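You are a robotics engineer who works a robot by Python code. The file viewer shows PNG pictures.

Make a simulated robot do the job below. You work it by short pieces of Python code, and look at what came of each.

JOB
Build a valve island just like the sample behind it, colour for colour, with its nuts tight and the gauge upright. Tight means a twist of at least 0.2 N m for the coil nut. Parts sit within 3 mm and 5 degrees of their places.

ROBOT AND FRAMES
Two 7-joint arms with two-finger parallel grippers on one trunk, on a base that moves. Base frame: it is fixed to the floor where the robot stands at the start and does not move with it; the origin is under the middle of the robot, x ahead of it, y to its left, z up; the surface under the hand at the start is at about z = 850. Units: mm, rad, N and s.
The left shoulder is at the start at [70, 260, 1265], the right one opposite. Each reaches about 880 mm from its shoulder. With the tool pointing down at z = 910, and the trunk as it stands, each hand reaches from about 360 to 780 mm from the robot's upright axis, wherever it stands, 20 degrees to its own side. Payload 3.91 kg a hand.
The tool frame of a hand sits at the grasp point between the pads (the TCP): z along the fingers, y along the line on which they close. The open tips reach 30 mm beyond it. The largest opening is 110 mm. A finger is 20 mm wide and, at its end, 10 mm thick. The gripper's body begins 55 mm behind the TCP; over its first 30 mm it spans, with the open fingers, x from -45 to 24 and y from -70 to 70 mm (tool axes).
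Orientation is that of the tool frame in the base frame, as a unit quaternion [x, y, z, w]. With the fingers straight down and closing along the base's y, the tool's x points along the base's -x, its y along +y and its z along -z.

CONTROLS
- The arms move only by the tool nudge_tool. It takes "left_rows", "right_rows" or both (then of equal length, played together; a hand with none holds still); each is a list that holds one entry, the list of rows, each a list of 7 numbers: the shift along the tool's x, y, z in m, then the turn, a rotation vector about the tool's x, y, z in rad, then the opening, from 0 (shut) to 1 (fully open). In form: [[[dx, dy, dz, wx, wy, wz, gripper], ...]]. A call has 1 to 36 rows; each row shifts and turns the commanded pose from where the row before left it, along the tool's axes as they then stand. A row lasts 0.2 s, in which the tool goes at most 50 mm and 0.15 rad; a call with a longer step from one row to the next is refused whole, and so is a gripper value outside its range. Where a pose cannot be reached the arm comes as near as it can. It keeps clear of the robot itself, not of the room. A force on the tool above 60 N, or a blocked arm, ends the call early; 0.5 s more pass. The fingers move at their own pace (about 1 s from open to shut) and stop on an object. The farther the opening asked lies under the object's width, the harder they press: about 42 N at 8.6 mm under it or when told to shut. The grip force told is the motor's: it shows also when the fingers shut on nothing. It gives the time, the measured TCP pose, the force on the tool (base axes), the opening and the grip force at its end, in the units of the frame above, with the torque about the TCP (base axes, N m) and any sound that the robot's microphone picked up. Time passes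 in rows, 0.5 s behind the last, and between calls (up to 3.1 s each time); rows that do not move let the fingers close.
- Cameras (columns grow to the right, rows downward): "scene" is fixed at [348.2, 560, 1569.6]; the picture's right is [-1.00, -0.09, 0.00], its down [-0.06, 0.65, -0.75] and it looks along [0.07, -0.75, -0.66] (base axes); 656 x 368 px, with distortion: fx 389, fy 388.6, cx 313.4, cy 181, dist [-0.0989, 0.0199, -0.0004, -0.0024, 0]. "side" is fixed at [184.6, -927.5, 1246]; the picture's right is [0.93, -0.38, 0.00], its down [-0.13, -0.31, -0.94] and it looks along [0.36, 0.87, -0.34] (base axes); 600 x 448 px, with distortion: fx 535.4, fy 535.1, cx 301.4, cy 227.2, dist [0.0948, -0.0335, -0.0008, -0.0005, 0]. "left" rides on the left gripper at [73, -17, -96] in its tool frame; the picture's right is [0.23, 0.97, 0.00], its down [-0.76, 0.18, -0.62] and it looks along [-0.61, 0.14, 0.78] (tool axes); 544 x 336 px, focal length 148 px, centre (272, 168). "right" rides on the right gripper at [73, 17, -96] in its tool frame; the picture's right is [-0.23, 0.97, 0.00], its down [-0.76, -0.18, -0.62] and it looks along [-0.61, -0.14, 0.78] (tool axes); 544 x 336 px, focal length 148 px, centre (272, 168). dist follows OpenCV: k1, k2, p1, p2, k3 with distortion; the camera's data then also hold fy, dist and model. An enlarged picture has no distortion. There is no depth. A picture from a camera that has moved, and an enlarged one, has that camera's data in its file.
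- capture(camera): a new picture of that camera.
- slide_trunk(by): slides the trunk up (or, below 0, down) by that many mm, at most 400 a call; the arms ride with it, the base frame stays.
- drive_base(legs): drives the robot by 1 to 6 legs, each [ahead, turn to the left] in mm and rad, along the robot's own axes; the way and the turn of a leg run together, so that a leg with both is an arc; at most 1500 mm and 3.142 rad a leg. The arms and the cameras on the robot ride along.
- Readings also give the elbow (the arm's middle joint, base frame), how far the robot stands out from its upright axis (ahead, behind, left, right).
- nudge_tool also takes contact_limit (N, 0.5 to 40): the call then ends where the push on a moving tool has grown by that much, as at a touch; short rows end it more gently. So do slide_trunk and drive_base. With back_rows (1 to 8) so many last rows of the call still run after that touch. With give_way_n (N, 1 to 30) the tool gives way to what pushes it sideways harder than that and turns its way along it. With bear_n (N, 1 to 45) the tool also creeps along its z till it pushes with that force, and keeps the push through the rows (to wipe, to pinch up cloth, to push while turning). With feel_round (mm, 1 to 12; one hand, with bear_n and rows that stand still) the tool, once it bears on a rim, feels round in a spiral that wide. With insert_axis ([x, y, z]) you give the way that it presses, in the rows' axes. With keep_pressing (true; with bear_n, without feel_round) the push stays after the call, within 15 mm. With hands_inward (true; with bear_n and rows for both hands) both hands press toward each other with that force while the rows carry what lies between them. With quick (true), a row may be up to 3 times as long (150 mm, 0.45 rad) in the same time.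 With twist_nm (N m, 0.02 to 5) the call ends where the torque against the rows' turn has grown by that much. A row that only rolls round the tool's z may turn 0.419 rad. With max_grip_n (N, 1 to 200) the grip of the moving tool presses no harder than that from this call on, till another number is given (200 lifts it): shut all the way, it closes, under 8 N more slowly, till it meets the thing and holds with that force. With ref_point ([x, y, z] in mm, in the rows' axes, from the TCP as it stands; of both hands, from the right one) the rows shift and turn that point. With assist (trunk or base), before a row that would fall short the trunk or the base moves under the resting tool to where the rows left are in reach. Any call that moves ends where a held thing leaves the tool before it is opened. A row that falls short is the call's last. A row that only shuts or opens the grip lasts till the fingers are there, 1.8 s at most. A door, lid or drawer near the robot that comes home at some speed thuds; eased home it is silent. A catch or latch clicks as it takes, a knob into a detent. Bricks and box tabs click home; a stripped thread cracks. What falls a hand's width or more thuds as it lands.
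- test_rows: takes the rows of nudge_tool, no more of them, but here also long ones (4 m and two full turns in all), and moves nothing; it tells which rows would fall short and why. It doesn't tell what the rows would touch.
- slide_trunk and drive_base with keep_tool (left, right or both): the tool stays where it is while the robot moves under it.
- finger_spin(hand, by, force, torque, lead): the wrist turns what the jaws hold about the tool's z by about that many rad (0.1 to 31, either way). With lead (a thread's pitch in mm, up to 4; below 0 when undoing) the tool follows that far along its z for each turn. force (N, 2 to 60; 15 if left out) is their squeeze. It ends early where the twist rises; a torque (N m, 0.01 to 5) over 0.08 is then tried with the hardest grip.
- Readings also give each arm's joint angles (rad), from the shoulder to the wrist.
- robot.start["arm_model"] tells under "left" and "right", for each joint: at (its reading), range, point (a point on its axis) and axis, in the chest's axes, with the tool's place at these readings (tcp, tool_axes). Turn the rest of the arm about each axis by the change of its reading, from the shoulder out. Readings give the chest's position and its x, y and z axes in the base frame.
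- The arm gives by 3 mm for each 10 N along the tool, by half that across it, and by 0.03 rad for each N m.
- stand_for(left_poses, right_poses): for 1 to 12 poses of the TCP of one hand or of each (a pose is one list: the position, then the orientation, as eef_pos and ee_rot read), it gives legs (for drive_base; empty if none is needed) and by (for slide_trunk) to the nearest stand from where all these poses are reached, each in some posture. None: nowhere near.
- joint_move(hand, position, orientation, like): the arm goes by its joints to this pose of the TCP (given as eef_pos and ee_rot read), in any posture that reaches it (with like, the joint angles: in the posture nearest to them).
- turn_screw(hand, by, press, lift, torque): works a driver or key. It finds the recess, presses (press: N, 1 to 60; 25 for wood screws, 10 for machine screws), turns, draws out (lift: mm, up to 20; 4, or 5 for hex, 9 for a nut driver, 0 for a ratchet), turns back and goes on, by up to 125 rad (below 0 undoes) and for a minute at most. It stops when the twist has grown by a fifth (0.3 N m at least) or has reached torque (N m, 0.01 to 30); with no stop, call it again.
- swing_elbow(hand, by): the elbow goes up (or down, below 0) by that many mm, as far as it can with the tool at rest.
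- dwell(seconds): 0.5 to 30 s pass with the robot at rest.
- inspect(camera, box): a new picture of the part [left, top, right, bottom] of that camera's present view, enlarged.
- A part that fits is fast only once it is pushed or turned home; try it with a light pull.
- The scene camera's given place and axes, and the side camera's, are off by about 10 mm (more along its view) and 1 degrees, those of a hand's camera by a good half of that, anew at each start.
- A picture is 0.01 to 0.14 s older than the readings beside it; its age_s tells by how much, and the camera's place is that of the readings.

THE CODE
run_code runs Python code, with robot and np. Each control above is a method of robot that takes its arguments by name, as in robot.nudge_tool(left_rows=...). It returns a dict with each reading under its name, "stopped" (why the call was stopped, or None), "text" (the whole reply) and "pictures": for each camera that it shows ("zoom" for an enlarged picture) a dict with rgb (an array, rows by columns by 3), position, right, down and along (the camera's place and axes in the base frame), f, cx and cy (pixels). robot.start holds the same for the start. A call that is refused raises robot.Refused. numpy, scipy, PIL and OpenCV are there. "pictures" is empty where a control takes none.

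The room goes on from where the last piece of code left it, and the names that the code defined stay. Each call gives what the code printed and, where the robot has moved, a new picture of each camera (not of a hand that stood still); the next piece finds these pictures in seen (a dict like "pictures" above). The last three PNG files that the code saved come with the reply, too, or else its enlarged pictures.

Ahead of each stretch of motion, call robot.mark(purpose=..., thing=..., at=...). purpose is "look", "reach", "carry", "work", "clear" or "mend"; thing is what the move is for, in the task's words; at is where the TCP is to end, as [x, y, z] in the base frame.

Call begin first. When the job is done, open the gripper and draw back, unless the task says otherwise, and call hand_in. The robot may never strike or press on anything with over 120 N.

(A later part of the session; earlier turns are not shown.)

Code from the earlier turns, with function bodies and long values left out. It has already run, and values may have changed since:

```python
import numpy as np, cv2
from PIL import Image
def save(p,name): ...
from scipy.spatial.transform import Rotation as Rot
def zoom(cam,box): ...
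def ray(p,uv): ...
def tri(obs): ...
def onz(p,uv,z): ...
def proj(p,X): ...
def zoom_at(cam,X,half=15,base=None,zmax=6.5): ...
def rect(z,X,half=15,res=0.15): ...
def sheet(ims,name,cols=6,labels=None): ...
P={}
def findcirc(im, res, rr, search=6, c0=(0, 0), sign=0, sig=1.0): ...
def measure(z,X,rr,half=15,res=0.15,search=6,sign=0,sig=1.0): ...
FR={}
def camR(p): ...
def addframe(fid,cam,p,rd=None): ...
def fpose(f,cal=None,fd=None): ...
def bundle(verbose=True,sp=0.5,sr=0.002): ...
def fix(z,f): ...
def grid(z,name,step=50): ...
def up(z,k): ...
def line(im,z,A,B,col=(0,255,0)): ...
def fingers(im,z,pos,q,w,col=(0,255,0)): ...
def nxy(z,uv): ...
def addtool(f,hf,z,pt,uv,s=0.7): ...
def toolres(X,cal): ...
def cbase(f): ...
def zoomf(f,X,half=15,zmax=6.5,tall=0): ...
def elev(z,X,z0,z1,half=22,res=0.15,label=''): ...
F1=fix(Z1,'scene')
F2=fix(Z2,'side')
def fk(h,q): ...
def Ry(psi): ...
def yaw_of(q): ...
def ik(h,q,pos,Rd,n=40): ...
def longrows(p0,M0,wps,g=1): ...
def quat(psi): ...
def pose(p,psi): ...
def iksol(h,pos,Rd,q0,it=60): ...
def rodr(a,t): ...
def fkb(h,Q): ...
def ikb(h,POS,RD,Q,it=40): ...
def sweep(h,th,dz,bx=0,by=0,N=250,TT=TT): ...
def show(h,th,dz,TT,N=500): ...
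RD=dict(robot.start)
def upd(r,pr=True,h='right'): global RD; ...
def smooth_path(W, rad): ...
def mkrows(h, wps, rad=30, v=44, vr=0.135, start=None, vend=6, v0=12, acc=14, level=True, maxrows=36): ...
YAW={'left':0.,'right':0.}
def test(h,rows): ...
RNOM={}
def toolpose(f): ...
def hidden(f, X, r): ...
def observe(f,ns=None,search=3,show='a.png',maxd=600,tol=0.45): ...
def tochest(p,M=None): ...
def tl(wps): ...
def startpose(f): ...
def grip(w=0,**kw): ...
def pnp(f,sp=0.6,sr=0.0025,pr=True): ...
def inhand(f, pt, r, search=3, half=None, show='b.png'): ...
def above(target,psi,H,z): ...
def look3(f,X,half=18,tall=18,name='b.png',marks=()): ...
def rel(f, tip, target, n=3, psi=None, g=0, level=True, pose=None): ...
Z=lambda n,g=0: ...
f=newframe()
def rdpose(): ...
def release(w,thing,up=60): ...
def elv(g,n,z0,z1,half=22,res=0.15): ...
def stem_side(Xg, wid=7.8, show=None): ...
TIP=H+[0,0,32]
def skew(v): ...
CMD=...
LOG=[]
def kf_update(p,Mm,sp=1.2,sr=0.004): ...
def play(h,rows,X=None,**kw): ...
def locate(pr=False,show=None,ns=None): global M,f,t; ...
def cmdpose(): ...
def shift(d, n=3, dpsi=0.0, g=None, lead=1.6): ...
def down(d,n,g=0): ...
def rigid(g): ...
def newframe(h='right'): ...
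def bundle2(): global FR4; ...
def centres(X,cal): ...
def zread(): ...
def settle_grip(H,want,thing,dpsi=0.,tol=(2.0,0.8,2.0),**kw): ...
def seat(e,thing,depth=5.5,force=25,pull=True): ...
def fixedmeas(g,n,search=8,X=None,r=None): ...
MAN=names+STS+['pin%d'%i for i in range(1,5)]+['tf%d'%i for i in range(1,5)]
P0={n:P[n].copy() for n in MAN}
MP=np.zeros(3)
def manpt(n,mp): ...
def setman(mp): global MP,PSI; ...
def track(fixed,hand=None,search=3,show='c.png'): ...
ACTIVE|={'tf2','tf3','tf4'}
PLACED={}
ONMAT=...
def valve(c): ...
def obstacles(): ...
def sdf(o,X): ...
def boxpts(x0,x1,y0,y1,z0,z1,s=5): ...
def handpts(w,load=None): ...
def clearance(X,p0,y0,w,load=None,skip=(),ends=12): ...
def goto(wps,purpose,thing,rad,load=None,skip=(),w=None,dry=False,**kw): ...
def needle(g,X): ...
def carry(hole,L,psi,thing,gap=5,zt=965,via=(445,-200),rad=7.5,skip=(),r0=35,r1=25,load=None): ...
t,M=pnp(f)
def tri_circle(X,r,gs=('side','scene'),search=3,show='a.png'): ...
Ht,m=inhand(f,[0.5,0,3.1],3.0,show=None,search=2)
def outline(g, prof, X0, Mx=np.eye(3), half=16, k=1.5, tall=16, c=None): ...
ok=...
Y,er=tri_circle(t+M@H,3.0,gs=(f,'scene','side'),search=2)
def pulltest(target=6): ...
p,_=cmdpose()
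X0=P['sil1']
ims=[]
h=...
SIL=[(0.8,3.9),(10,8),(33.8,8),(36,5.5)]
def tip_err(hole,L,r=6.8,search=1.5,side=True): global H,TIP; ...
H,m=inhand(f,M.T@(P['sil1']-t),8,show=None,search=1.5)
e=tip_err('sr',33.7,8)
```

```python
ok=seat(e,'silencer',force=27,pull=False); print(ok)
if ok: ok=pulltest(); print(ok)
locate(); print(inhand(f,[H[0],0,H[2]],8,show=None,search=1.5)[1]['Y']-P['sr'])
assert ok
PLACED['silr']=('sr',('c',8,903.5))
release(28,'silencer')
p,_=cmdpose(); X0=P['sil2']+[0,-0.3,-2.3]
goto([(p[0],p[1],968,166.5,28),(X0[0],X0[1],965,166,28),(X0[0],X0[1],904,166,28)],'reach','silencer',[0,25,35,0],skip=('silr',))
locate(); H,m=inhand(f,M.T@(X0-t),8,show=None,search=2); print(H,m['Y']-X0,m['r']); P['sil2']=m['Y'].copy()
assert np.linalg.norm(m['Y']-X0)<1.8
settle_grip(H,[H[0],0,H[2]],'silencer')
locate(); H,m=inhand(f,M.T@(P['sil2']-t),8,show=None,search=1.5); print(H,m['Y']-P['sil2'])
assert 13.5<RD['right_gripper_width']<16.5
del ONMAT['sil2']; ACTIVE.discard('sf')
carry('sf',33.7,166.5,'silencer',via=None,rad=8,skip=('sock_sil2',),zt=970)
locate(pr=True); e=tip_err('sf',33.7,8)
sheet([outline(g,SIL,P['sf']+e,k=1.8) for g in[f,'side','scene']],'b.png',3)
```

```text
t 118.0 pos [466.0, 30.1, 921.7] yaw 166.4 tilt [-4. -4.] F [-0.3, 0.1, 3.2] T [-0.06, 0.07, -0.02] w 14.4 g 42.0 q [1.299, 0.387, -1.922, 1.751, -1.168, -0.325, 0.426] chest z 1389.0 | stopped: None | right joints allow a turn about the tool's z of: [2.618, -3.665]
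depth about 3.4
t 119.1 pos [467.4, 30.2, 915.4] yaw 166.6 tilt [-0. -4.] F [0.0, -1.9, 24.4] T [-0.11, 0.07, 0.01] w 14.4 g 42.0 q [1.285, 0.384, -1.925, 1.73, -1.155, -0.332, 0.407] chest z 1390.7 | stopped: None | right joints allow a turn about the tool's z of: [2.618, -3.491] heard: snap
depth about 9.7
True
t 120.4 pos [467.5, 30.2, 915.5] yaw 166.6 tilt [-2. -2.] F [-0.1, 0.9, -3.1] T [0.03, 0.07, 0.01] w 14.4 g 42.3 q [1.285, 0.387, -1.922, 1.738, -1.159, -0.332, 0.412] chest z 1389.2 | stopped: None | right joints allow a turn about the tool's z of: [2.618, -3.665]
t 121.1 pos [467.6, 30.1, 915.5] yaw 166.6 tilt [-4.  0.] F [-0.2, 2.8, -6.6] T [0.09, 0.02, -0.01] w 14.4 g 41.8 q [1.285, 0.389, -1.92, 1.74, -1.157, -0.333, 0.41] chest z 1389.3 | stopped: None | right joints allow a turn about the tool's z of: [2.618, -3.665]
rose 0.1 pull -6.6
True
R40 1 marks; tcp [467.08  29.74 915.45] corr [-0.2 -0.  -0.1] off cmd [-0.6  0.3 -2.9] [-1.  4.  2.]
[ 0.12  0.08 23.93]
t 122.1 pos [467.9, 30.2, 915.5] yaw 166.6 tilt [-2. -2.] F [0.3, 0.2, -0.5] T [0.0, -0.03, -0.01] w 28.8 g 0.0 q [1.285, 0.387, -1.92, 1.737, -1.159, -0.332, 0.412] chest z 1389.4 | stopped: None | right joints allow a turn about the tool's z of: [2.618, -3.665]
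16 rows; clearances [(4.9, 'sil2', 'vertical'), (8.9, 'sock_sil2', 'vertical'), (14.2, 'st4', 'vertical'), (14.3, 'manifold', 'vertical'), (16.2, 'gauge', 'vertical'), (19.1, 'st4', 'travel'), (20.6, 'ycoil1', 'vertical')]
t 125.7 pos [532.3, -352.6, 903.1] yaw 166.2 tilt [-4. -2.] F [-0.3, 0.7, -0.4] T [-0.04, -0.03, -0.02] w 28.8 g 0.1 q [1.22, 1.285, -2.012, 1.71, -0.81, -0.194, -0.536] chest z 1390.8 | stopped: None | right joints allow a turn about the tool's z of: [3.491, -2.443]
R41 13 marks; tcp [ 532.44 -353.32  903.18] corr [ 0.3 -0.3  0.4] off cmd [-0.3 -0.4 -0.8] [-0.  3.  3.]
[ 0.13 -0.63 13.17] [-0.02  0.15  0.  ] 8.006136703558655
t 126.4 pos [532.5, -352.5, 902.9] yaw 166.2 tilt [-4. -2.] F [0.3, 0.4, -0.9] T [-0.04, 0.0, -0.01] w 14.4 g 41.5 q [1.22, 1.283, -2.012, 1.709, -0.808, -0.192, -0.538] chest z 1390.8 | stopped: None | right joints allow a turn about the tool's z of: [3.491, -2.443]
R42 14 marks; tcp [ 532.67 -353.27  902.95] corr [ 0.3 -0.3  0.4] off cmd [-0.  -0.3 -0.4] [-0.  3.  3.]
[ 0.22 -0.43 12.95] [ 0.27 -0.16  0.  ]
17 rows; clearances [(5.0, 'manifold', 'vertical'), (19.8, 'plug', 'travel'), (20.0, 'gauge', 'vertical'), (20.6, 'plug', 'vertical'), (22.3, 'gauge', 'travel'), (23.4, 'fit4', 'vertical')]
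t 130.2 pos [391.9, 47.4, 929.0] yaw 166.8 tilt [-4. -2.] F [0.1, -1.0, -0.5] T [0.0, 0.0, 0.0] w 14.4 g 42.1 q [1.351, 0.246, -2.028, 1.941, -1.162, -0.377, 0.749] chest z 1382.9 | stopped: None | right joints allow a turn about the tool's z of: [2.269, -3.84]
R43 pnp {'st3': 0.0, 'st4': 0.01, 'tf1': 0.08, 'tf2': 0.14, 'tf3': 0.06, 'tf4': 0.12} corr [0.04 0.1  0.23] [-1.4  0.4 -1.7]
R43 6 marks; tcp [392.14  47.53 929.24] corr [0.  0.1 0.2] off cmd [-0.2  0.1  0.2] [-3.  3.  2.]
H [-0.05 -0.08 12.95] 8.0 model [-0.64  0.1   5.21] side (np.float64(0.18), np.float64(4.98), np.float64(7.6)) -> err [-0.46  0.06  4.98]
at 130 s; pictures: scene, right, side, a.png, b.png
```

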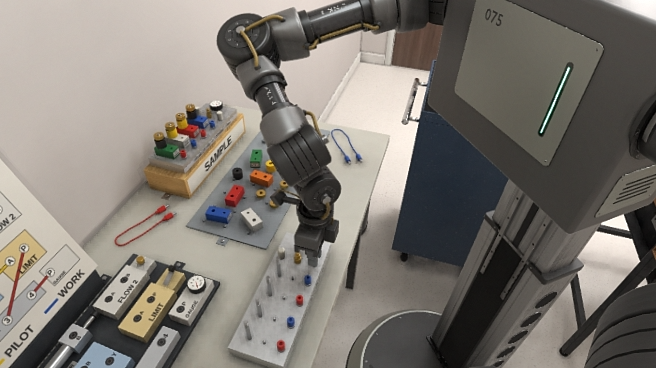

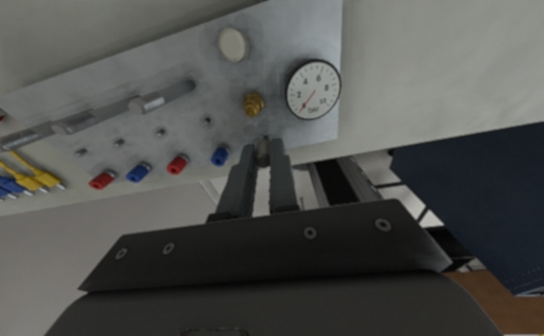

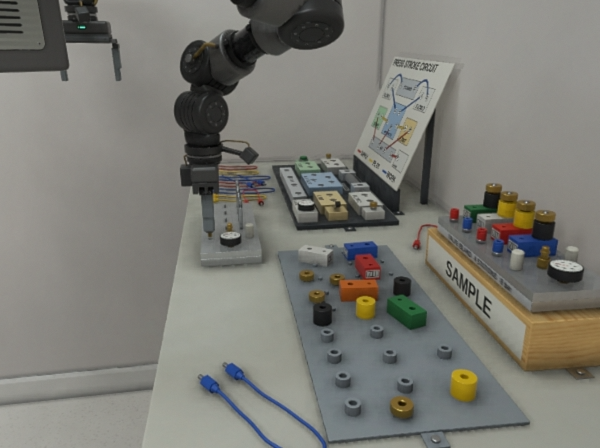

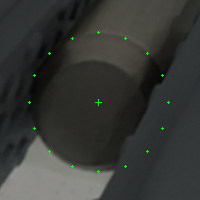

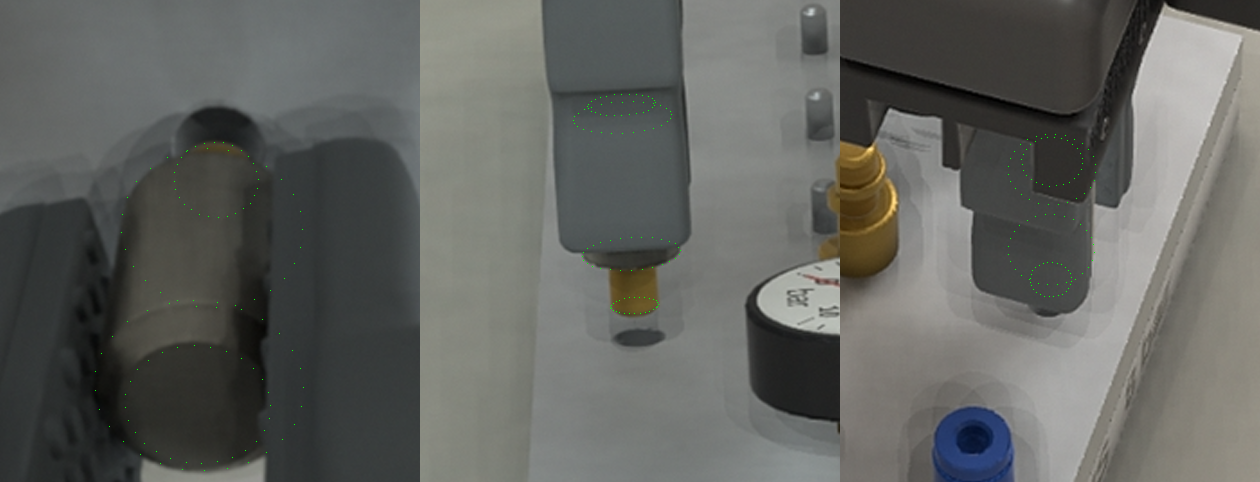

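```python
ok=seat(e,'silencer',force=27,pull=False); print(ok)
if ok: ok=pulltest(); print(ok)
locate(); print(inhand(f,[H[0],0,H[2]],8,show=None,search=1.5)[1]['Y']-P['sf'])
assert ok
PLACED['silf']=('sf',('c',8,903.5))
P0['tga']=P0['ga']+[0,0,22.4]; MAN.append('tga'); RNOM['tga']=18.2; setman(MP)
m=fixedmeas('side','tga',2); print('gauge top off',m['Y']-P['tga']); ACTIVE.add('tga')
release(28,'silencer')
def vgrasp(c,near):
    a,b=P['v%s_big'%c],P['v%s_sm'%c]; d=(a-b)[:2]; d/=np.linalg.norm(d); psi=np.degrees(np.arctan2(d[1],d[0]))+180
    psi+=360*np.round((near-psi)/360); return a[:2]-10*d,psi
def vmeasure(c):
    hb,m1=inhand(f,M.T@(P['v%s_big'%c]-t) if isinstance(c,str) else c[0],4.62,show=None); hs,m2=inhand(f,M.T@(P['v%s_sm'%c]-t) if isinstance(c,str) else c[1],3.1,show=None)
    sheet([m1['im'],m2['im']],'a.png'); d=hb-hs; ang=-np.degrees(np.arctan2(d[1],d[0]))
    print('big',hb,'small',hs,'apart %.2f'%np.hypot(*d[:2]),'turn %.1f'%ang); return hb,hs,ang
p,_=cmdpose(); g,psi=vgrasp('B',170); print(g,psi)
goto([(p[0],p[1],965,166.5,30),(g[0],g[1],955,psi,42),(g[0],g[1],892,psi,42)],'reach','blue valve',[0,25,35,0],skip=('silf',),w=42)
locate(pr=True); hb,hs,ang=vmeasure('B')
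track({'side':['tf4','tga'],'scene':['tga','st1','st2','st3','st4']},show='c.png')
```

```text
t 131.5 pos [393.4, 48.1, 920.9] yaw 166.7 tilt [ 0. -0.] F [0.8, 2.2, 5.0] T [0.06, -0.01, 0.01] w 14.4 g 42.3 q [1.332, 0.25, -2.033, 1.92, -1.147, -0.389, 0.723] chest z 1382.9 | stopped: None | right joints allow a turn about the tool's z of: [2.269, -3.84]
depth about 3.1
t 132.6 pos [391.3, 47.7, 913.0] yaw 166.6 tilt [ 2. -0.] F [2.5, -1.2, 25.6] T [-0.04, -0.06, 0.0] w 14.4 g 42.4 q [1.318, 0.246, -2.037, 1.899, -1.14, -0.401, 0.707] chest z 1383.7 | stopped: None | right joints allow a turn about the tool's z of: [2.269, -3.84] heard: snap
depth about 11.0
True
t 133.9 pos [391.5, 47.7, 913.3] yaw 166.4 tilt [-2. -2.] F [1.7, 1.2, -8.7] T [0.07, -0.09, -0.01] w 14.4 g 41.8 q [1.318, 0.246, -2.033, 1.908, -1.147, -0.4, 0.716] chest z 1382.8 | stopped: None | right joints allow a turn about the tool's z of: [2.269, -3.84]
rose 0.3 pull -8.7
True
R44 6 marks; tcp [392.39  47.42 914.59] corr [ 0.7 -0.6  1. ] off cmd [-0.4  0.1 -0.4] [-1.  2.  1.]
[-0.31  0.11 24.26]
gauge top off [0.08 0.08 0.  ]
t 135.3 pos [391.5, 48.2, 913.4] yaw 166.6 tilt [-2. -2.] F [0.1, 0.2, -0.3] T [-0.02, -0.01, -0.01] w 28.6 g 0.1 q [1.318, 0.246, -2.033, 1.901, -1.147, -0.394, 0.709] chest z 1383.7 | stopped: None | right joints allow a turn about the tool's z of: [2.269, -3.84]
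[648.42 -94.37] 170.84919601308616
14 rows; clearances [(7.0, 'vB', 'vertical'), (9.5, 'fit4', 'vertical'), (10.9, 'manifold', 'vertical'), (11.2, 'gauge', 'vertical'), (12.4, 'sample', 'vertical'), (13.8, 'vR', 'vertical'), (18.0, 'gauge', 'travel')]
t 138.5 pos [646.6, -94.1, 892.5] yaw 170.9 tilt [-4. -2.] F [0.3, 0.1, 0.6] T [-0.03, 0.0, -0.04] w 41.1 g 0.0 q [1.37, 0.581, -2.105, 1.253, -0.911, 0.03, -0.262] chest z 1383.8 | stopped: None | right joints allow a turn about the tool's z of: [3.665, -2.967]
R45 pnp {'kcoil1': 0.22, 'vB_big': 1.67, 'vO_sm': 0.12, 'vR_big': 0.59, 'vR_sm': 0.27, 'ycoil1': 0.1} corr [-0.36 -0.66 -1.37] [-3.4  1.3 -1.2]
R45 6 marks; tcp [647.06 -95.   890.97] corr [-0.4 -0.7 -1.4] off cmd [-1.4 -0.6 -1. ] [-4.  4. -1.]
big [ 8.23 -3.38 12.63] small [-17.73  -3.63  12.72] apart 25.96 turn -0.6
manifold [1.14 4.84] deg 0.44 [('side', 'tf4', 0.36), ('side', 'tga', 0.12), ('scene', 'tga', 0.14), ('scene', 'st1', 0.07), ('scene', 'st2', 0.13), ('scene', 'st3', 0.14), ('scene', 'st4', 0.04)] [0. 0. 0.]
at 139 s; pictures: scene, right, side, a.png, c.png
```

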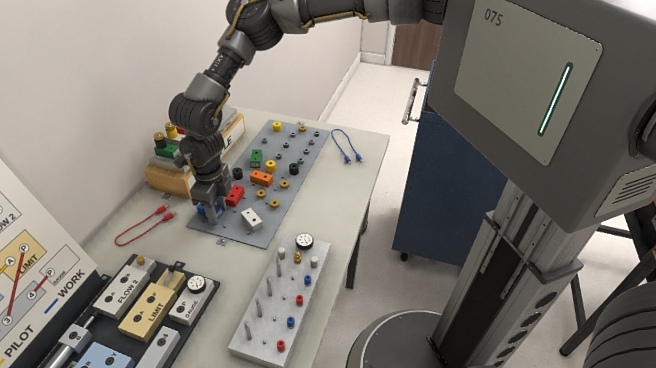

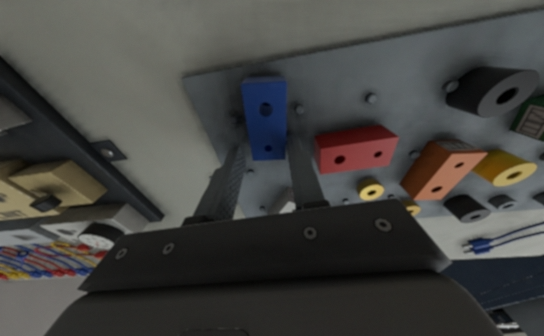

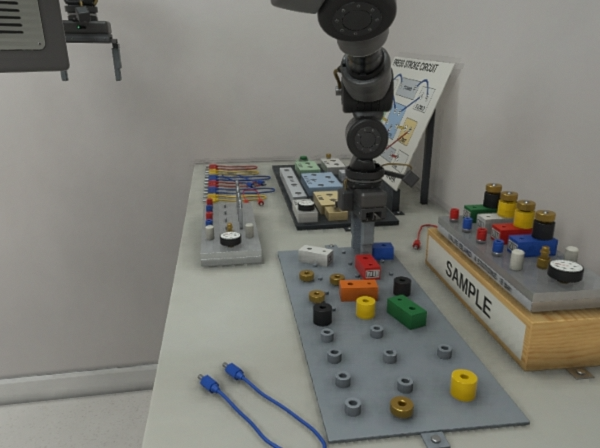

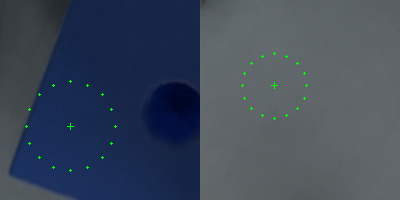

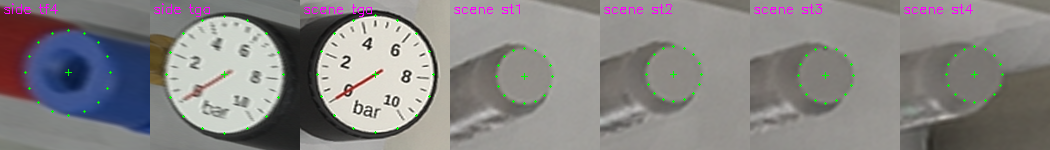

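```python
FR[f]['obs'].pop('vB_big',None); t,M=pnp(f)
old=(P['vB_big'].copy(),P['vB_sm'].copy())
b=cbase(f); P['vB_big']=onz(b,(265.5,109),old[0][2]); P['vB_sm']=onz(b,(266.5,149),old[1][2])
hb,hs,ang=vmeasure('B'); P['vB_big']=t+M@hb; P['vB_sm']=t+M@hs; print(P['vB_big']-old[0],P['vB_sm']-old[1])
def survey(ns,gs=('side','scene'),show='c.png'):
    ims=[];lab=[]
    for n in ns:
        s=n
        for g in gs:
            m=fixedmeas(g,n,4); s+='  %s %s r%.1f s%.1f'%(g,(m['Y']-P[n])[:2].round(1),m['r'],m['sc']); ims.append(m['im']); lab.append(g+' '+n)
        print(s)
    if show: sheet(ims,show,8,lab)
survey(['vR_big','vW_big','vG_big','vO_big','kcoil0','kcoil1','ycoil0','ycoil1','nut0','nut1','nut2','nut3'])
save(zoom('right',[215,60,335,180]),'b.png'); print(LOG[-1][2]['text'][-400:])
```

```text
R45 pnp {'kcoil1': 0.08, 'vO_sm': 0.1, 'vR_big': 0.06, 'vR_sm': 0.06, 'ycoil1': 0.07} corr [ 0.14  0.04 -0.01] [ 0.9 -0.1  0.3]
big [39.64 12.08 13.93] small [10.47  6.41 14.01] apart 29.71 turn -11.0
[ 26.44 -16.56   0.  ] [ 28.16 -11.1    0.  ]
vR_big  side [ 0.  -0.1] r4.5 s3.0  scene [-0.  -0.2] r4.7 s4.6
vW_big  side [-0.1 -0.1] r4.6 s5.0  scene [-0. -0.] r4.7 s6.9
vG_big  side [-0.1 -0.2] r4.6 s3.7  scene [-0.2  0.1] r4.6 s4.4
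vO_big  side [-0.1 -0.1] r4.6 s4.4  scene [-0.1  0.2] r4.7 s5.4
kcoil0  side [-0.1 -0.1] r14.0 s4.0  scene [-0.  -0.2] r14.0 s4.1
kcoil1  side [-0.  -0.1] r14.0 s4.5  scene [ 0.1 -0.1] r13.9 s4.7
ycoil0  side [-0.  -0.1] r14.0 s5.1  scene [-0.1  0.1] r13.9 s4.6
ycoil1  side [0.1 0.1] r14.1 s5.4  scene [-0.2 -0. ] r13.9 s5.1
nut0  side [-0. -0.] r12.5 s4.6  scene [-0.   0.1] r12.5 s4.2
nut1  side [0.1 0.1] r12.6 s4.0  scene [-0.2 -0.1] r12.3 s4.0
nut2  side [0.  0.1] r12.6 s3.8  scene [-0.1 -0.1] r12.3 s4.3
nut3  side [0.1 0.1] r12.6 s3.6  scene [-0.1 -0.2] r12.3 s4.2
s: [1.37, 0.581, -2.105, 1.253, -0.911, 0.03, -0.262]
right_elbow: [539.6, -246.9, 1301.1]
right joints allow a turn about the tool's z of: [3.665, -2.967]
trunk travel left (down, up): [-894.0, 46.0]
robot x, y, heading: [4.7, 0.8, 0.42]
stands out: [629.0, 284.0, 637.0, 528.0]
chest position: [-0.5, 0.6, 1383.8]
chest axes: [[0.9125, 0.409, -0.0003], [-0.409, 0.9125, 0.0], [0.0003, 0.0001, 1.0]]
at 139 s; pictures: a.png, c.png, b.png
```

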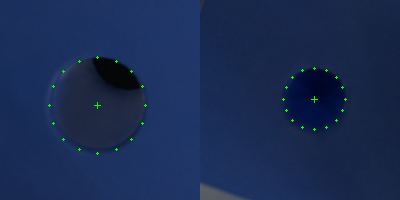

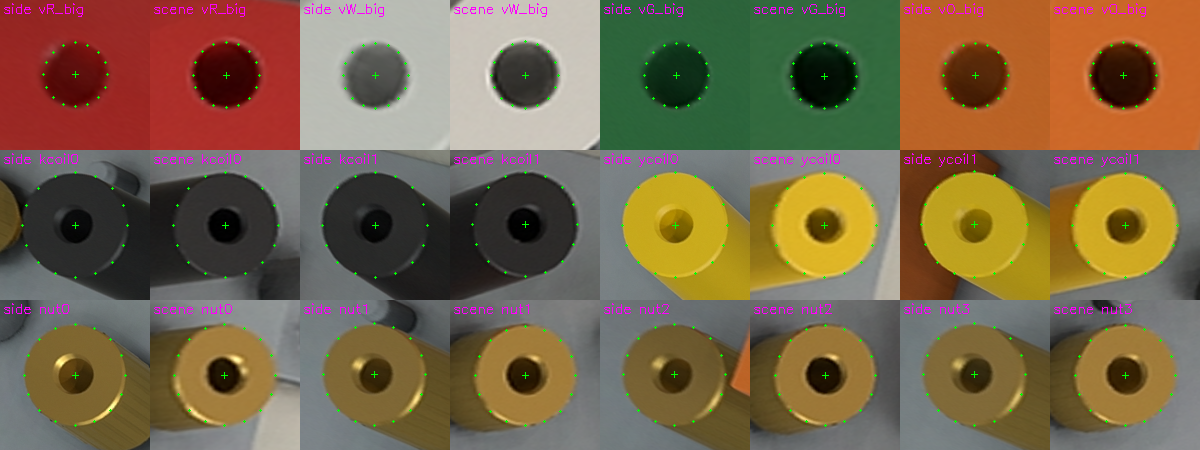

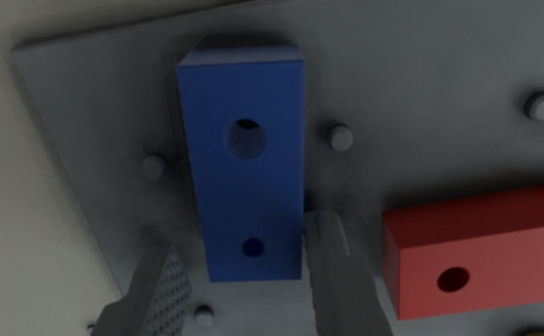

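```python
g,psi=vgrasp('B',160); print(g,psi)
CMD['p']=CMD['p']+0.0; off=CMD['p']-t; print(off)
w1=t+M@[2,4.6,-1.5]+off
goto([(w1[0],w1[1],w1[2],163,44),(g[0]+off[0]*.5,g[1]+off[1]*.5,892.3,psi,44)],'mend','blue valve',[0,4,0],w=43,skip=('vB',),v=12,v0=4,acc=4,vend=3,vr=0.06,dry=True) if False else None
rows,X=mkrows('right',[(w1[0],w1[1],w1[2],163,44),(g[0]+off[0]*.5,g[1]+off[1]*.5,892.3,psi,44)],rad=[0,4,0],start=cmdpose(),v=12,vr=0.09,v0=5,acc=4,vend=3)
print(X,clearance(X,CMD['p'],YAW['right'],43),test('right',rows))
```

```text
[ 675.34 -109.07] 159.85995496234742
[ 0.76 -0.13 -1.1 ]
[[ 648.65  -95.74  891.63  168.73   42.54]
 [ 649.91  -98.3   892.33  164.93   43.49]
 [ 658.61 -102.69  892.58  161.91   44.  ]
 [ 667.26 -105.95  892.44  160.88   44.  ]
 [ 672.96 -108.1   892.34  160.19   44.  ]
 [ 675.72 -109.14  892.3   159.86   44.  ]] {('vR', 'vertical'): 12.7, ('vB', 'vertical'): 2.3, ('sample', 'vertical'): 11.6, ('sample_f', 'vertical'): -2.7, ('vR', 'travel'): 9.7, ('vB', 'travel'): 5.1, ('sample', 'travel'): 12.3, ('sample_f', 'travel'): 2.8} every row is in reach
at 139 s; pictures: scene, side
```

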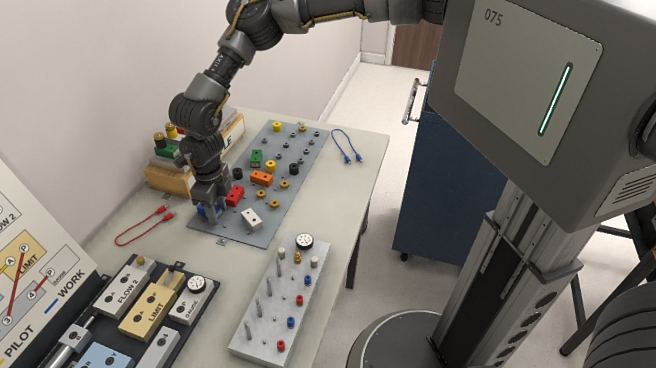

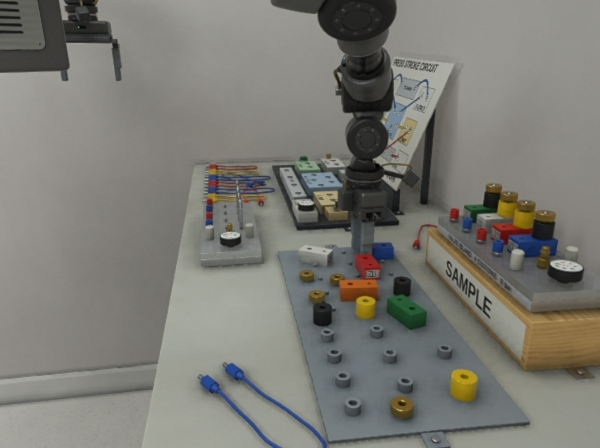

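```python
z=zoomf('side',t+M@[75,17,-100],45,tall=40); im=np.ascontiguousarray(z['rgb']).copy()
for x in range(40,141,20):
    line(im,z,t+M@[x,17,-60],t+M@[x,17,-140]); u=proj(z,t+M@[x,17,-55]); cv2.putText(im,str(x),(int(u[0])-8,int(u[1])+8),0,.4,(0,255,0),1)
for zz in range(-140,-59,20):
    line(im,z,t+M@[40,17,zz],t+M@[140,17,zz]); u=proj(z,t+M@[142,17,zz]); cv2.putText(im,str(zz),(int(u[0]),int(u[1])),0,.4,(0,255,0),1)
Image.fromarray(im).save('a.png')
print(tri([(F1,(192,223)),(F2,(139,128))]),onz(F1,(184,226),948),onz(F1,(300,262),948),onz(F1,(172,264),922),onz(F1,(309,291),922))
```

```text
(array([ 796.61, -156.5 ,  961.81]), [34.9, 34.9]) [ 855.63 -207.08  948.  ] [ 740.39 -168.68  948.  ] [ 865.11 -186.32  922.  ] [ 736.19 -162.25  922.  ]
at 139 s; pictures: a.png
```

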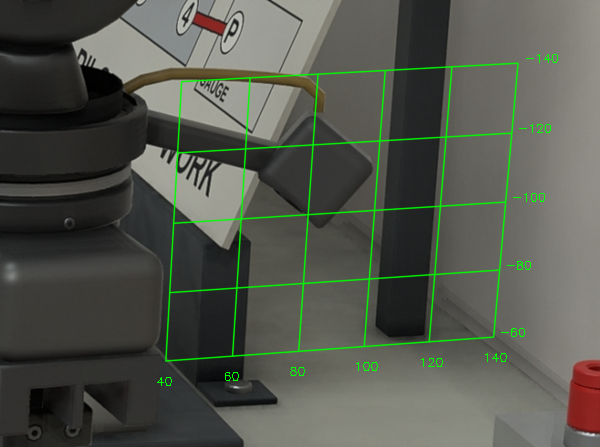

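```python
def handpts(w,load=None):
    L=[boxpts(-10.5,10.5,w/2,w/2+10,3,30),boxpts(-10.5,10.5,-w/2-10,-w/2,3,30),boxpts(-12,12,w/2,w/2+16,-55,3,8),boxpts(-12,12,-w/2-16,-w/2,-55,3,8),boxpts(-45,24,-70,70,-60,-55,12),boxpts(60,102,-5,40,-98,-92,12)]
    if load is not None: L.append(boxpts(*load,4))
    return np.vstack(L)
print(clearance(X,CMD['p'],YAW['right'],43))
robot.mark(purpose='mend',thing='blue valve',at=[float(v) for v in X[-1,:3]])
play('right',rows,X,contact_limit=10)
locate(pr=True); hb,hs,ang=vmeasure('B'); save(zoom('right',[215,80,335,190]),'b.png')
```

```text
{('vR', 'vertical'): 12.7, ('vB', 'vertical'): 2.3, ('vR', 'travel'): 9.7, ('vB', 'travel'): 5.1, ('sample_f', 'travel'): 11.1, ('sample_f', 'vertical'): 9.3}
t 140.7 pos [676.0, -109.4, 893.6] yaw 160.0 tilt [-6.  1.] F [0.3, 0.0, 0.4] T [0.01, 0.0, -0.01] w 43.8 g 0.0 q [1.351, 0.578, -2.07, 1.117, -0.934, 0.091, -0.183] chest z 1383.7 | stopped: None | right joints allow a turn about the tool's z of: [3.665, -2.967]
R46 pnp {'kcoil1': 0.11, 'vB_big': 0.13, 'vB_sm': 0.08, 'vO_sm': 0.01, 'vR_big': 0.05, 'vR_sm': 0.05} corr [-0.64  0.29  0.17] [0.7 0.1 0.4]
R46 6 marks; tcp [ 675.16 -109.08  894.09] corr [-0.6  0.3  0.2] off cmd [-0.6  0.1  1.8] [1. 5. 3.]
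big [10.34 -0.14 15.74] small [-19.54  -0.09  15.9 ] apart 29.88 turn 0.1
at 141 s; pictures: scene, right, side, a.png, b.png
```

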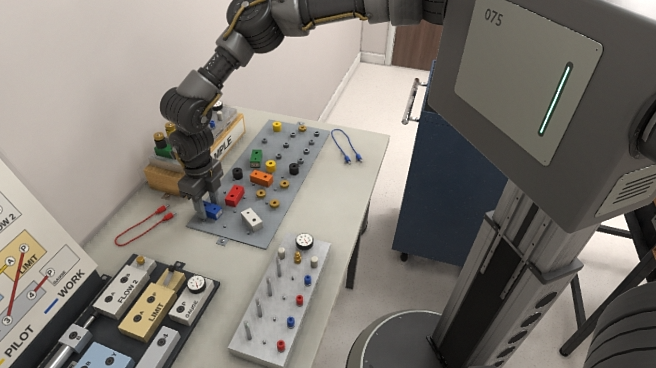

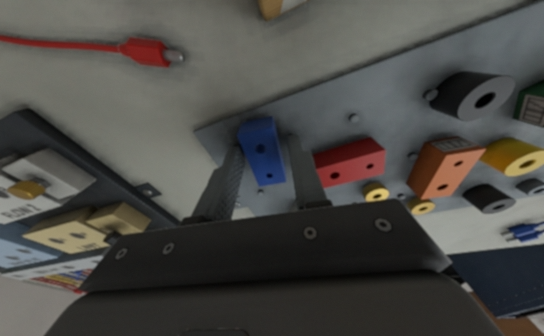

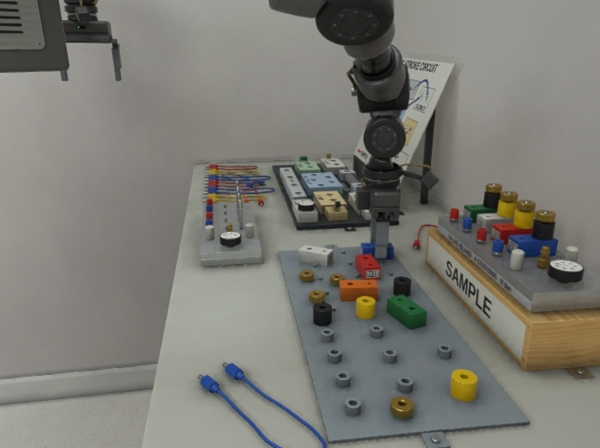

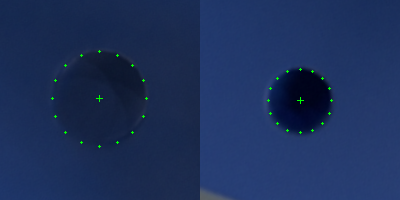

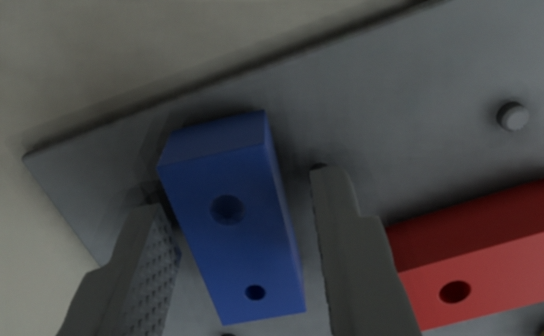

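```python
def vcarry(c,st_,thing,gap=5,zt=1002):
    global H
    ACTIVE.discard('v%s_big'%c); ACTIVE.discard('v%s_sm'%c); ONMAT.pop('v'+c,None)
    p,_=cmdpose(); y0=YAW['right']; d=hb-hs; psi=PSI+np.degrees(np.arctan2(d[1],d[0]))
    tg=above(P[st_],psi,hb,P[st_][2]+gap+hb[2]+24)
    W=[(p[0],p[1],zt-15,y0,0),((p[0]+tg[0])/2,(p[1]+tg[1])/2,zt+3,(y0+psi)/2,0),(tg[0],tg[1],zt,psi,0),tg+(psi,0)]
    return goto(W,'carry',thing,[0,60,200,14,0],load=(hb[0]-42,hb[0]+16,-14,14,hb[2],hb[2]+24))
def valve_err(i):
    global hb,hs
    hb,hs,ang=vmeasure((hb,hs)); eb=t+M@(hb+[0,0,24])-P['st%d'%i]; d=M@(hb-hs); d2=P['st%d'%i]-P['pin%d'%i]
    dpsi=np.degrees(np.arctan2(d2[1],d2[0])-np.arctan2(d[1],d[0])); print('bore over stud',eb,'turn needed %.2f'%dpsi); return eb,dpsi
def vbox(g,i=None):
    c=t+M@(hb+[-8,0,24]); z=zoomf(g,c,30,tall=25); im=np.ascontiguousarray(z['rgb']).copy()
    d=(hb-hs)/30; d[2]=0; n=np.array([-d[1],d[0],0]); C=[hb+a*d+b*n for a,b in[(16,14),(16,-14),(-42,-14),(-42,14)]]
    for k in range(4):
        for dz in(0,24):
            u=proj(z,t+M@(C[k]+[0,0,dz])); cv2.drawMarker(im,(int(round(u[0])),int(round(u[1]))),(0,255,0),0,5,1)
    if i:
        u=proj(z,P['st%d'%i]); cv2.drawMarker(im,(int(round(u[0])),int(round(u[1]))),(255,0,255),0,5,1)
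    u=proj(z,c); h,w=im.shape[:2]; l=int(np.clip(u[0]-215,0,w-430)); return im[:,l:l+430]
settle_grip(hb,[hb[0],0,hb[2]],'blue valve')
locate(); hb,hs,ang=vmeasure('B'); assert 25.5<RD['right_gripper_width']<28.5
vcarry('B','st4','blue valve'); ACTIVE.discard('st4')
locate(pr=True); eb,dpsi=valve_err(4); sheet([vbox(g,4) for g in[f,'side','scene']],'b.png',3)
```

```text
t 141.6 pos [676.2, -109.2, 893.3] yaw 160.0 tilt [-6.  1.] F [-0.5, -0.4, 1.4] T [-0.01, 0.03, -0.01] w 26.8 g 41.8 q [1.351, 0.576, -2.07, 1.115, -0.934, 0.091, -0.183] chest z 1383.8 | stopped: None | right joints allow a turn about the tool's z of: [3.665, -2.967]
R47 6 marks; tcp [ 675.09 -108.75  893.78] corr [-0.9  0.4  0.2] off cmd [-0.6  0.4  0.7] [1. 5. 3.]
big [10.62  0.12 15.43] small [-19.39   0.22  15.58] apart 30.01 turn 0.2
14 rows; clearances [(4.9, 'st4', 'vertical'), (13.3, 'sample_f', 'vertical'), (18.6, 'st4', 'travel'), (21.4, 'vR', 'vertical')]
t 144.9 pos [453.3, 81.9, 986.9] yaw 166.4 tilt [-2. -4.] F [-0.2, -0.1, -0.1] T [-0.02, 0.06, 0.04] w 26.8 g 42.5 q [1.475, 0.258, -1.916, 1.826, -1.236, -0.18, 0.639] chest z 1380.5 | stopped: None | right joints allow a turn about the tool's z of: [2.443, -3.84]
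R48 pnp {'st1': 0.04, 'st2': 0.07, 'st3': 0.09, 'tf1': 0.07, 'tf2': 0.08, 'tga': 0.05} corr [-0.52  0.36  0.66] [0.1 0.6 1.5]
R48 6 marks; tcp [453.08  82.46 987.24] corr [-0.5  0.4  0.7] off cmd [-0.9  0.2  2. ] [-2.  2.  2.]
big [10.93  0.27 15.43] small [-19.38   0.19  15.58] apart 30.31 turn -0.2
bore over stud [-0.65 -0.13  6.95] turn needed 0.19
at 145 s; pictures: scene, right, side, a.png, b.png
```

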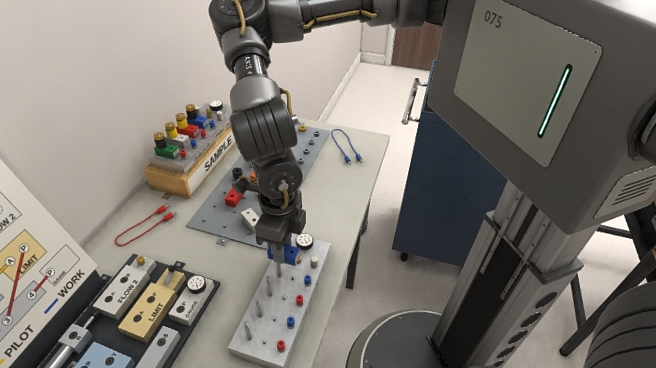

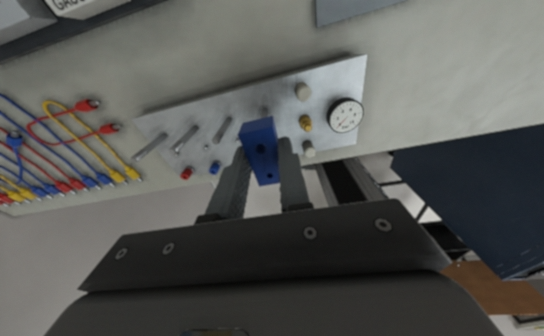

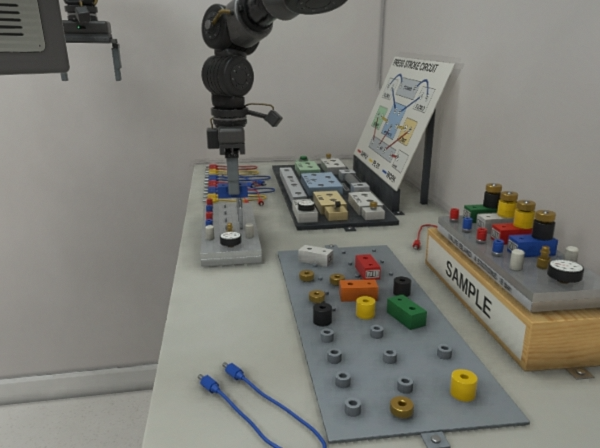

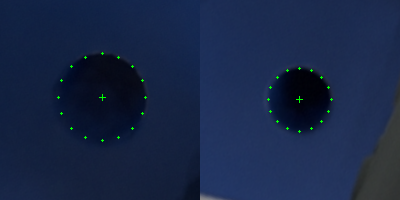

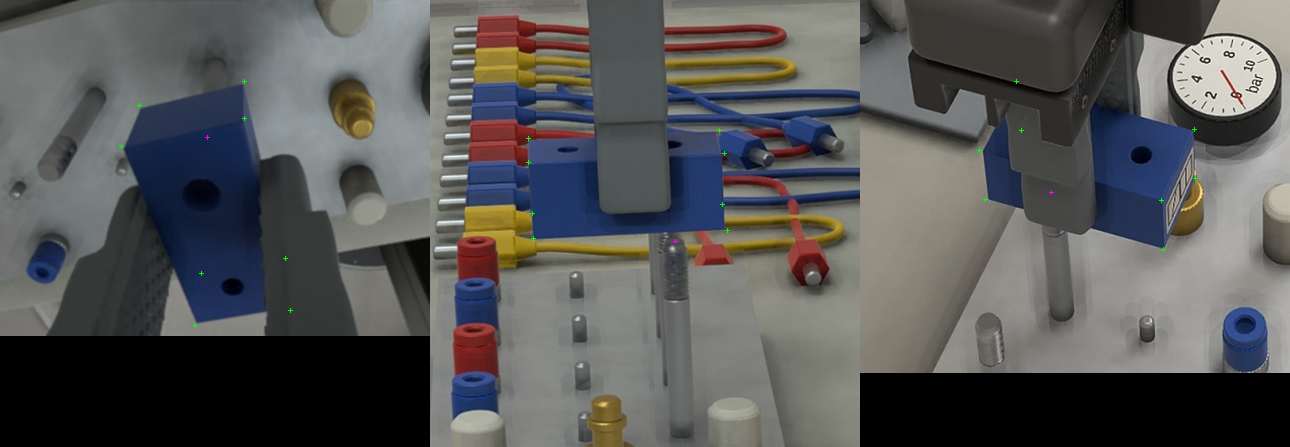

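```python
def thread(e,dpsi,travel,thing,over=2.0,limit=8,slow_end=12):
    # line up on the way to the stud's tip, run down the stud, ease onto the seat
    n=max(2,int(np.ceil((e[2]+3)/2.5))); steps=[(e[2]+3)/n]*n
    mid=travel-3-slow_end
    if mid>0: k=int(np.ceil(mid/5)); steps+=[mid/k]*k
    rest=e[2]+travel+over-sum(steps); k=int(np.ceil(rest/2.5)); steps+=[rest/k]*k
    zs=np.cumsum(steps); rows=[];p=np.zeros(3);Mc=CMD['R']
    for zk in zs:
        a=min(1,zk/max(e[2]-1.5,2.4)); pk=np.array([-e[0]*a,-e[1]*a,-zk]); Mk=Rot.from_euler('z',dpsi*a,degrees=True).as_matrix()@CMD['R']
        rows.append([float(u) for u in list(Mc.T@(pk-p)/1000)+list(Rot.from_matrix(Mc.T@Mk).as_rotvec())+[0]]); p=pk;Mc=Mk
    z0=zread(); robot.mark(purpose='carry',thing=thing,at=[float(v) for v in t-e-[0,0,travel]])
    r=play('right',rows,contact_limit=limit); left=e[2]+travel-(z0-zread()); print('left to the seat about',round(left,1)); return left
left=thread(np.array([-0.9,0,6.95]),0,63.5,'blue valve')
locate(pr=True); print('bottom over manifold',(t+M@(hb+[0,0,24]))[2]-P['f4'][2]); sheet([vbox(g,4) for g in[f,'side','scene']],'b.png',3)
```

```text
t 149.1 pos [452.5, 83.4, 917.2] yaw 166.7 tilt [-4.  0.] F [0.8, -1.3, 6.2] T [0.03, 0.15, 0.02] w 26.8 g 42.0 q [1.34, 0.232, -1.986, 1.66, -1.122, -0.26, 0.499] chest z 1384.3 | stopped: None | right joints allow a turn about the tool's z of: [2.618, -3.665]
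left to the seat about 0.8
R49 pnp {'st1': 0.03, 'st2': 0.06, 'st3': 0.04, 'tf1': 0.04, 'tf2': 0.07, 'tga': 0.04} corr [ 0.44 -0.53 -0.13] [-1.7 -0.2  0.1]
R49 6 marks; tcp [453.74  82.47 917.1 ] corr [ 0.4 -0.5 -0.1] off cmd [-1.   0.2  3.7] [-2.  4.  4.]
bottom over manifold 0.29079813957878287
at 149 s; pictures: scene, right, side, b.png
```

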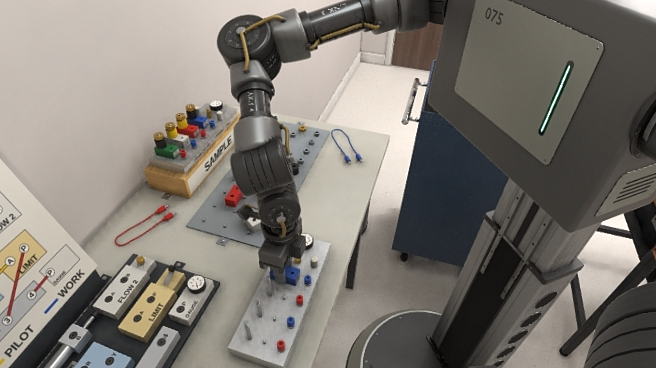

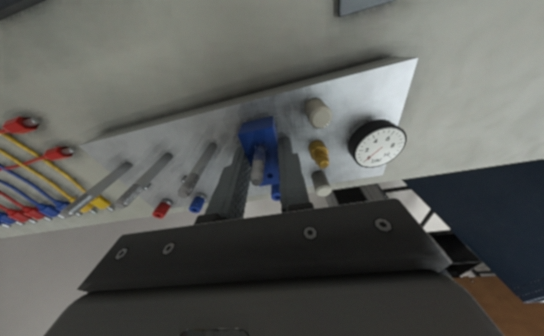

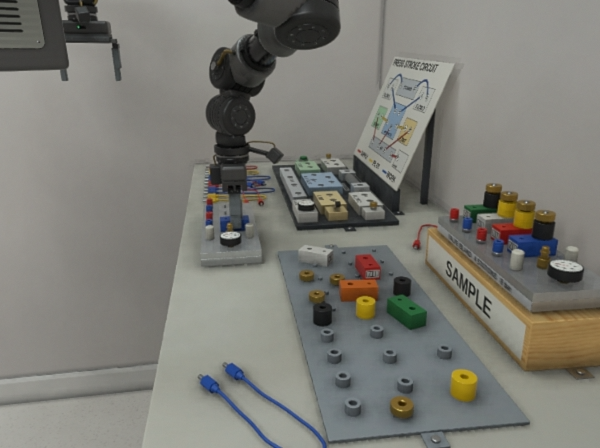

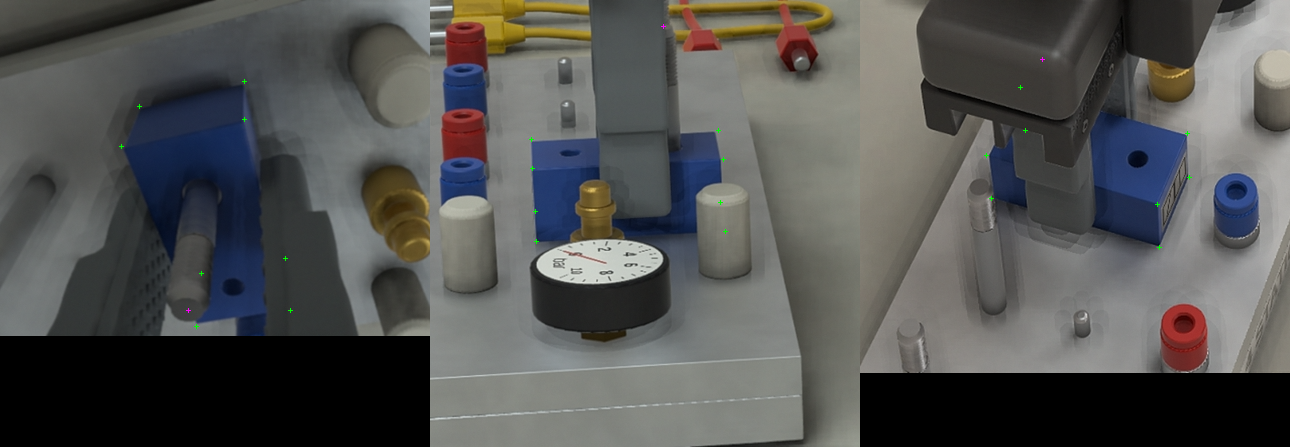

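```python
def vreach(c,near,thing,skip=(),zup=1000,zlow=955):
    p,_=cmdpose(); g,psi=vgrasp(c,near); y0=YAW['right']
    goto([(p[0],p[1],zup,y0,37),((p[0]+g[0])/2,(p[1]+g[1])/2,zup,(y0+psi)/2,42),(g[0],g[1],zlow,psi,42),(g[0],g[1],892.5,psi,42)],'reach',thing,[0,20,200,35,0],skip=skip,w=40)
PLACED['valve4']=('st4',('b',)); ACTIVE.add('st4')
release(37,'blue valve')
vreach('R',258,'red valve')
locate(pr=True); hb,hs,ang=vmeasure('R'); save(zoom('right',[215,80,335,190]),'b.png')
```

```text
t 150.6 pos [452.5, 83.8, 917.1] yaw 166.7 tilt [-2. -2.] F [0.0, 0.0, -0.2] T [0.04, 0.07, 0.01] w 37.0 g 0.0 q [1.34, 0.23, -1.986, 1.66, -1.124, -0.26, 0.503] chest z 1384.1 | stopped: None | right joints allow a turn about the tool's z of: [2.618, -3.665]
20 rows; clearances [(5.6, 'valve4', 'vertical'), (6.0, 'vR', 'vertical'), (7.8, 'plug', 'vertical'), (9.4, 'manifold', 'vertical'), (10.0, 'st3', 'vertical'), (13.7, 'silr', 'vertical'), (15.4, 'st4', 'vertical')]
t 155.0 pos [620.2, -164.1, 894.2] yaw -101.8 tilt [-0. -3.] F [-0.2, -0.3, 0.1] T [0.01, 0.0, -0.03] w 41.0 g 0.1 q [1.377, 0.768, -2.124, 1.445, -0.873, -0.059, -1.819] chest z 1385.5 | stopped: None | right joints allow a turn about the tool's z of: [5.061, -1.222]
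R50 pnp {'nut3': 0.07, 'vR_big': 0.07, 'vR_sm': 0.04, 'vW_big': 0.08, 'vW_sm': 0.05} corr [0.28 1.5  0.03] [ 1.4 -0.4  0.6]
R50 5 marks; tcp [ 620.84 -163.09  893.68] corr [0.3 1.5 0. ] off cmd [-0.9 -0.2  1.2] [ 0. -0.  1.]
big [10.27  0.78 15.41] small [-19.63   0.76  15.34] apart 29.90 turn -0.0
at 155 s; pictures: scene, right, side, a.png, b.png
```

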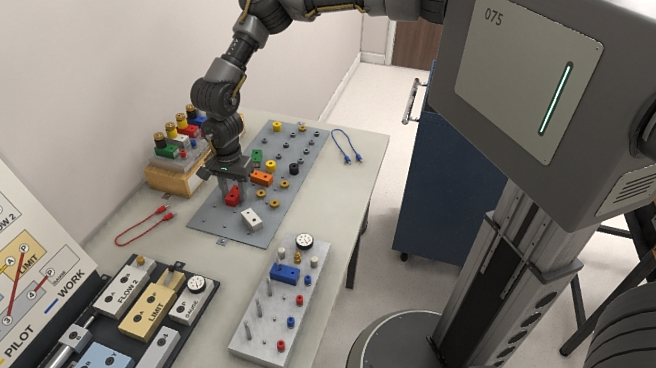

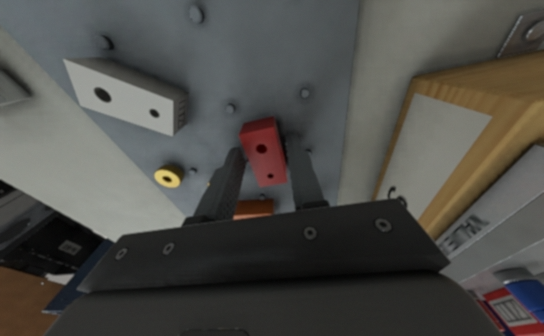

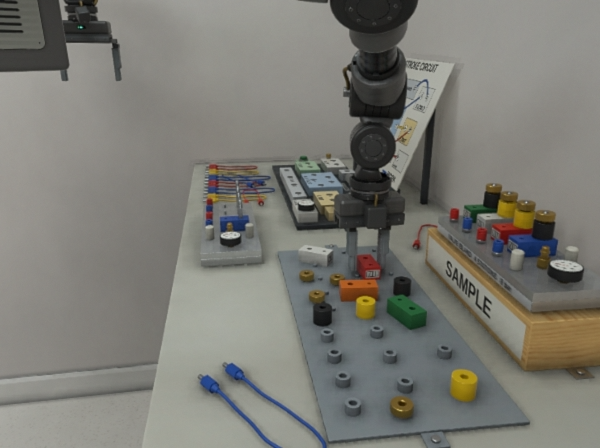

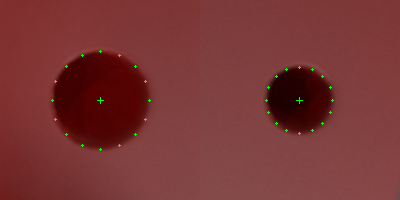

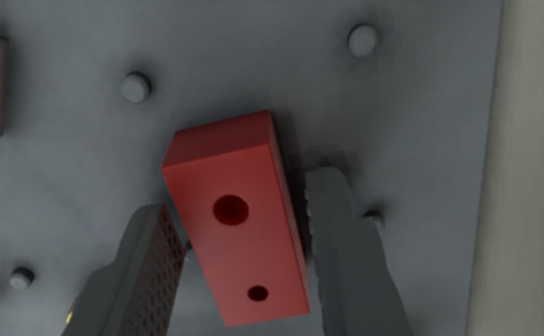

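```python
settle_grip(hb,[hb[0],0,hb[2]],'red valve',tol=(2,1.2,2))
ACTIVE-={'vR_big','vR_sm'}
locate(); hb,hs,ang=vmeasure('R'); assert 25.5<RD['right_gripper_width']<28.5
vcarry('R','st3','red valve'); ACTIVE.discard('st3')
locate(pr=True); eb,dpsi=valve_err(3); sheet([vbox(g,3) for g in[f,'side','scene']],'b.png',3)
```

```text
t 155.8 pos [620.3, -164.1, 894.0] yaw -101.8 tilt [-2. -4.] F [-0.6, 0.0, 0.5] T [-0.01, 0.04, 0.01] w 27.0 g 41.7 q [1.377, 0.766, -2.124, 1.443, -0.873, -0.058, -1.819] chest z 1385.5 | stopped: None | right joints allow a turn about the tool's z of: [5.061, -1.222]
R51 3 marks; tcp [ 620.85 -163.12  893.38] corr [ 0.2  1.5 -0.1] off cmd [-0.8 -0.2  0.6] [-0.  0.  0.]
big [10.26 -0.01 15.1 ] small [-19.63  -0.07  15.05] apart 29.89 turn -0.1
19 rows; clearances [(4.9, 'st3', 'vertical'), (18.8, 'st3', 'travel'), (22.6, 'st4', 'travel')]
t 159.9 pos [465.2, 131.2, 985.7] yaw 166.8 tilt [-2. -2.] F [-0.3, -0.3, -0.2] T [0.01, -0.05, -0.01] w 27.0 g 42.4 q [1.456, 0.147, -1.908, 1.621, -1.223, -0.129, 0.555] chest z 1388.5 | stopped: None | right joints allow a turn about the tool's z of: [2.443, -3.84]
R52 pnp {'st1': 0.06, 'st2': 0.03, 'st4': 0.01, 'tf1': 0.04, 'tf4': 0.03, 'tga': 0.04} corr [-0.53  0.67  0.26] [ 1.   1.  -1.3]
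R52 6 marks; tcp [464.25 131.07 986.18] corr [-0.5  0.7  0.3] off cmd [-1.6  0.3  1.2] [ 0.  2. -1.]
big [10.43  0.09 15.1 ] small [-19.57   0.14  15.05] apart 30.00 turn 0.1
bore over stud [-1.56  0.14  6.2 ] turn needed -0.07
at 160 s; pictures: scene, right, side, a.png, b.png
```

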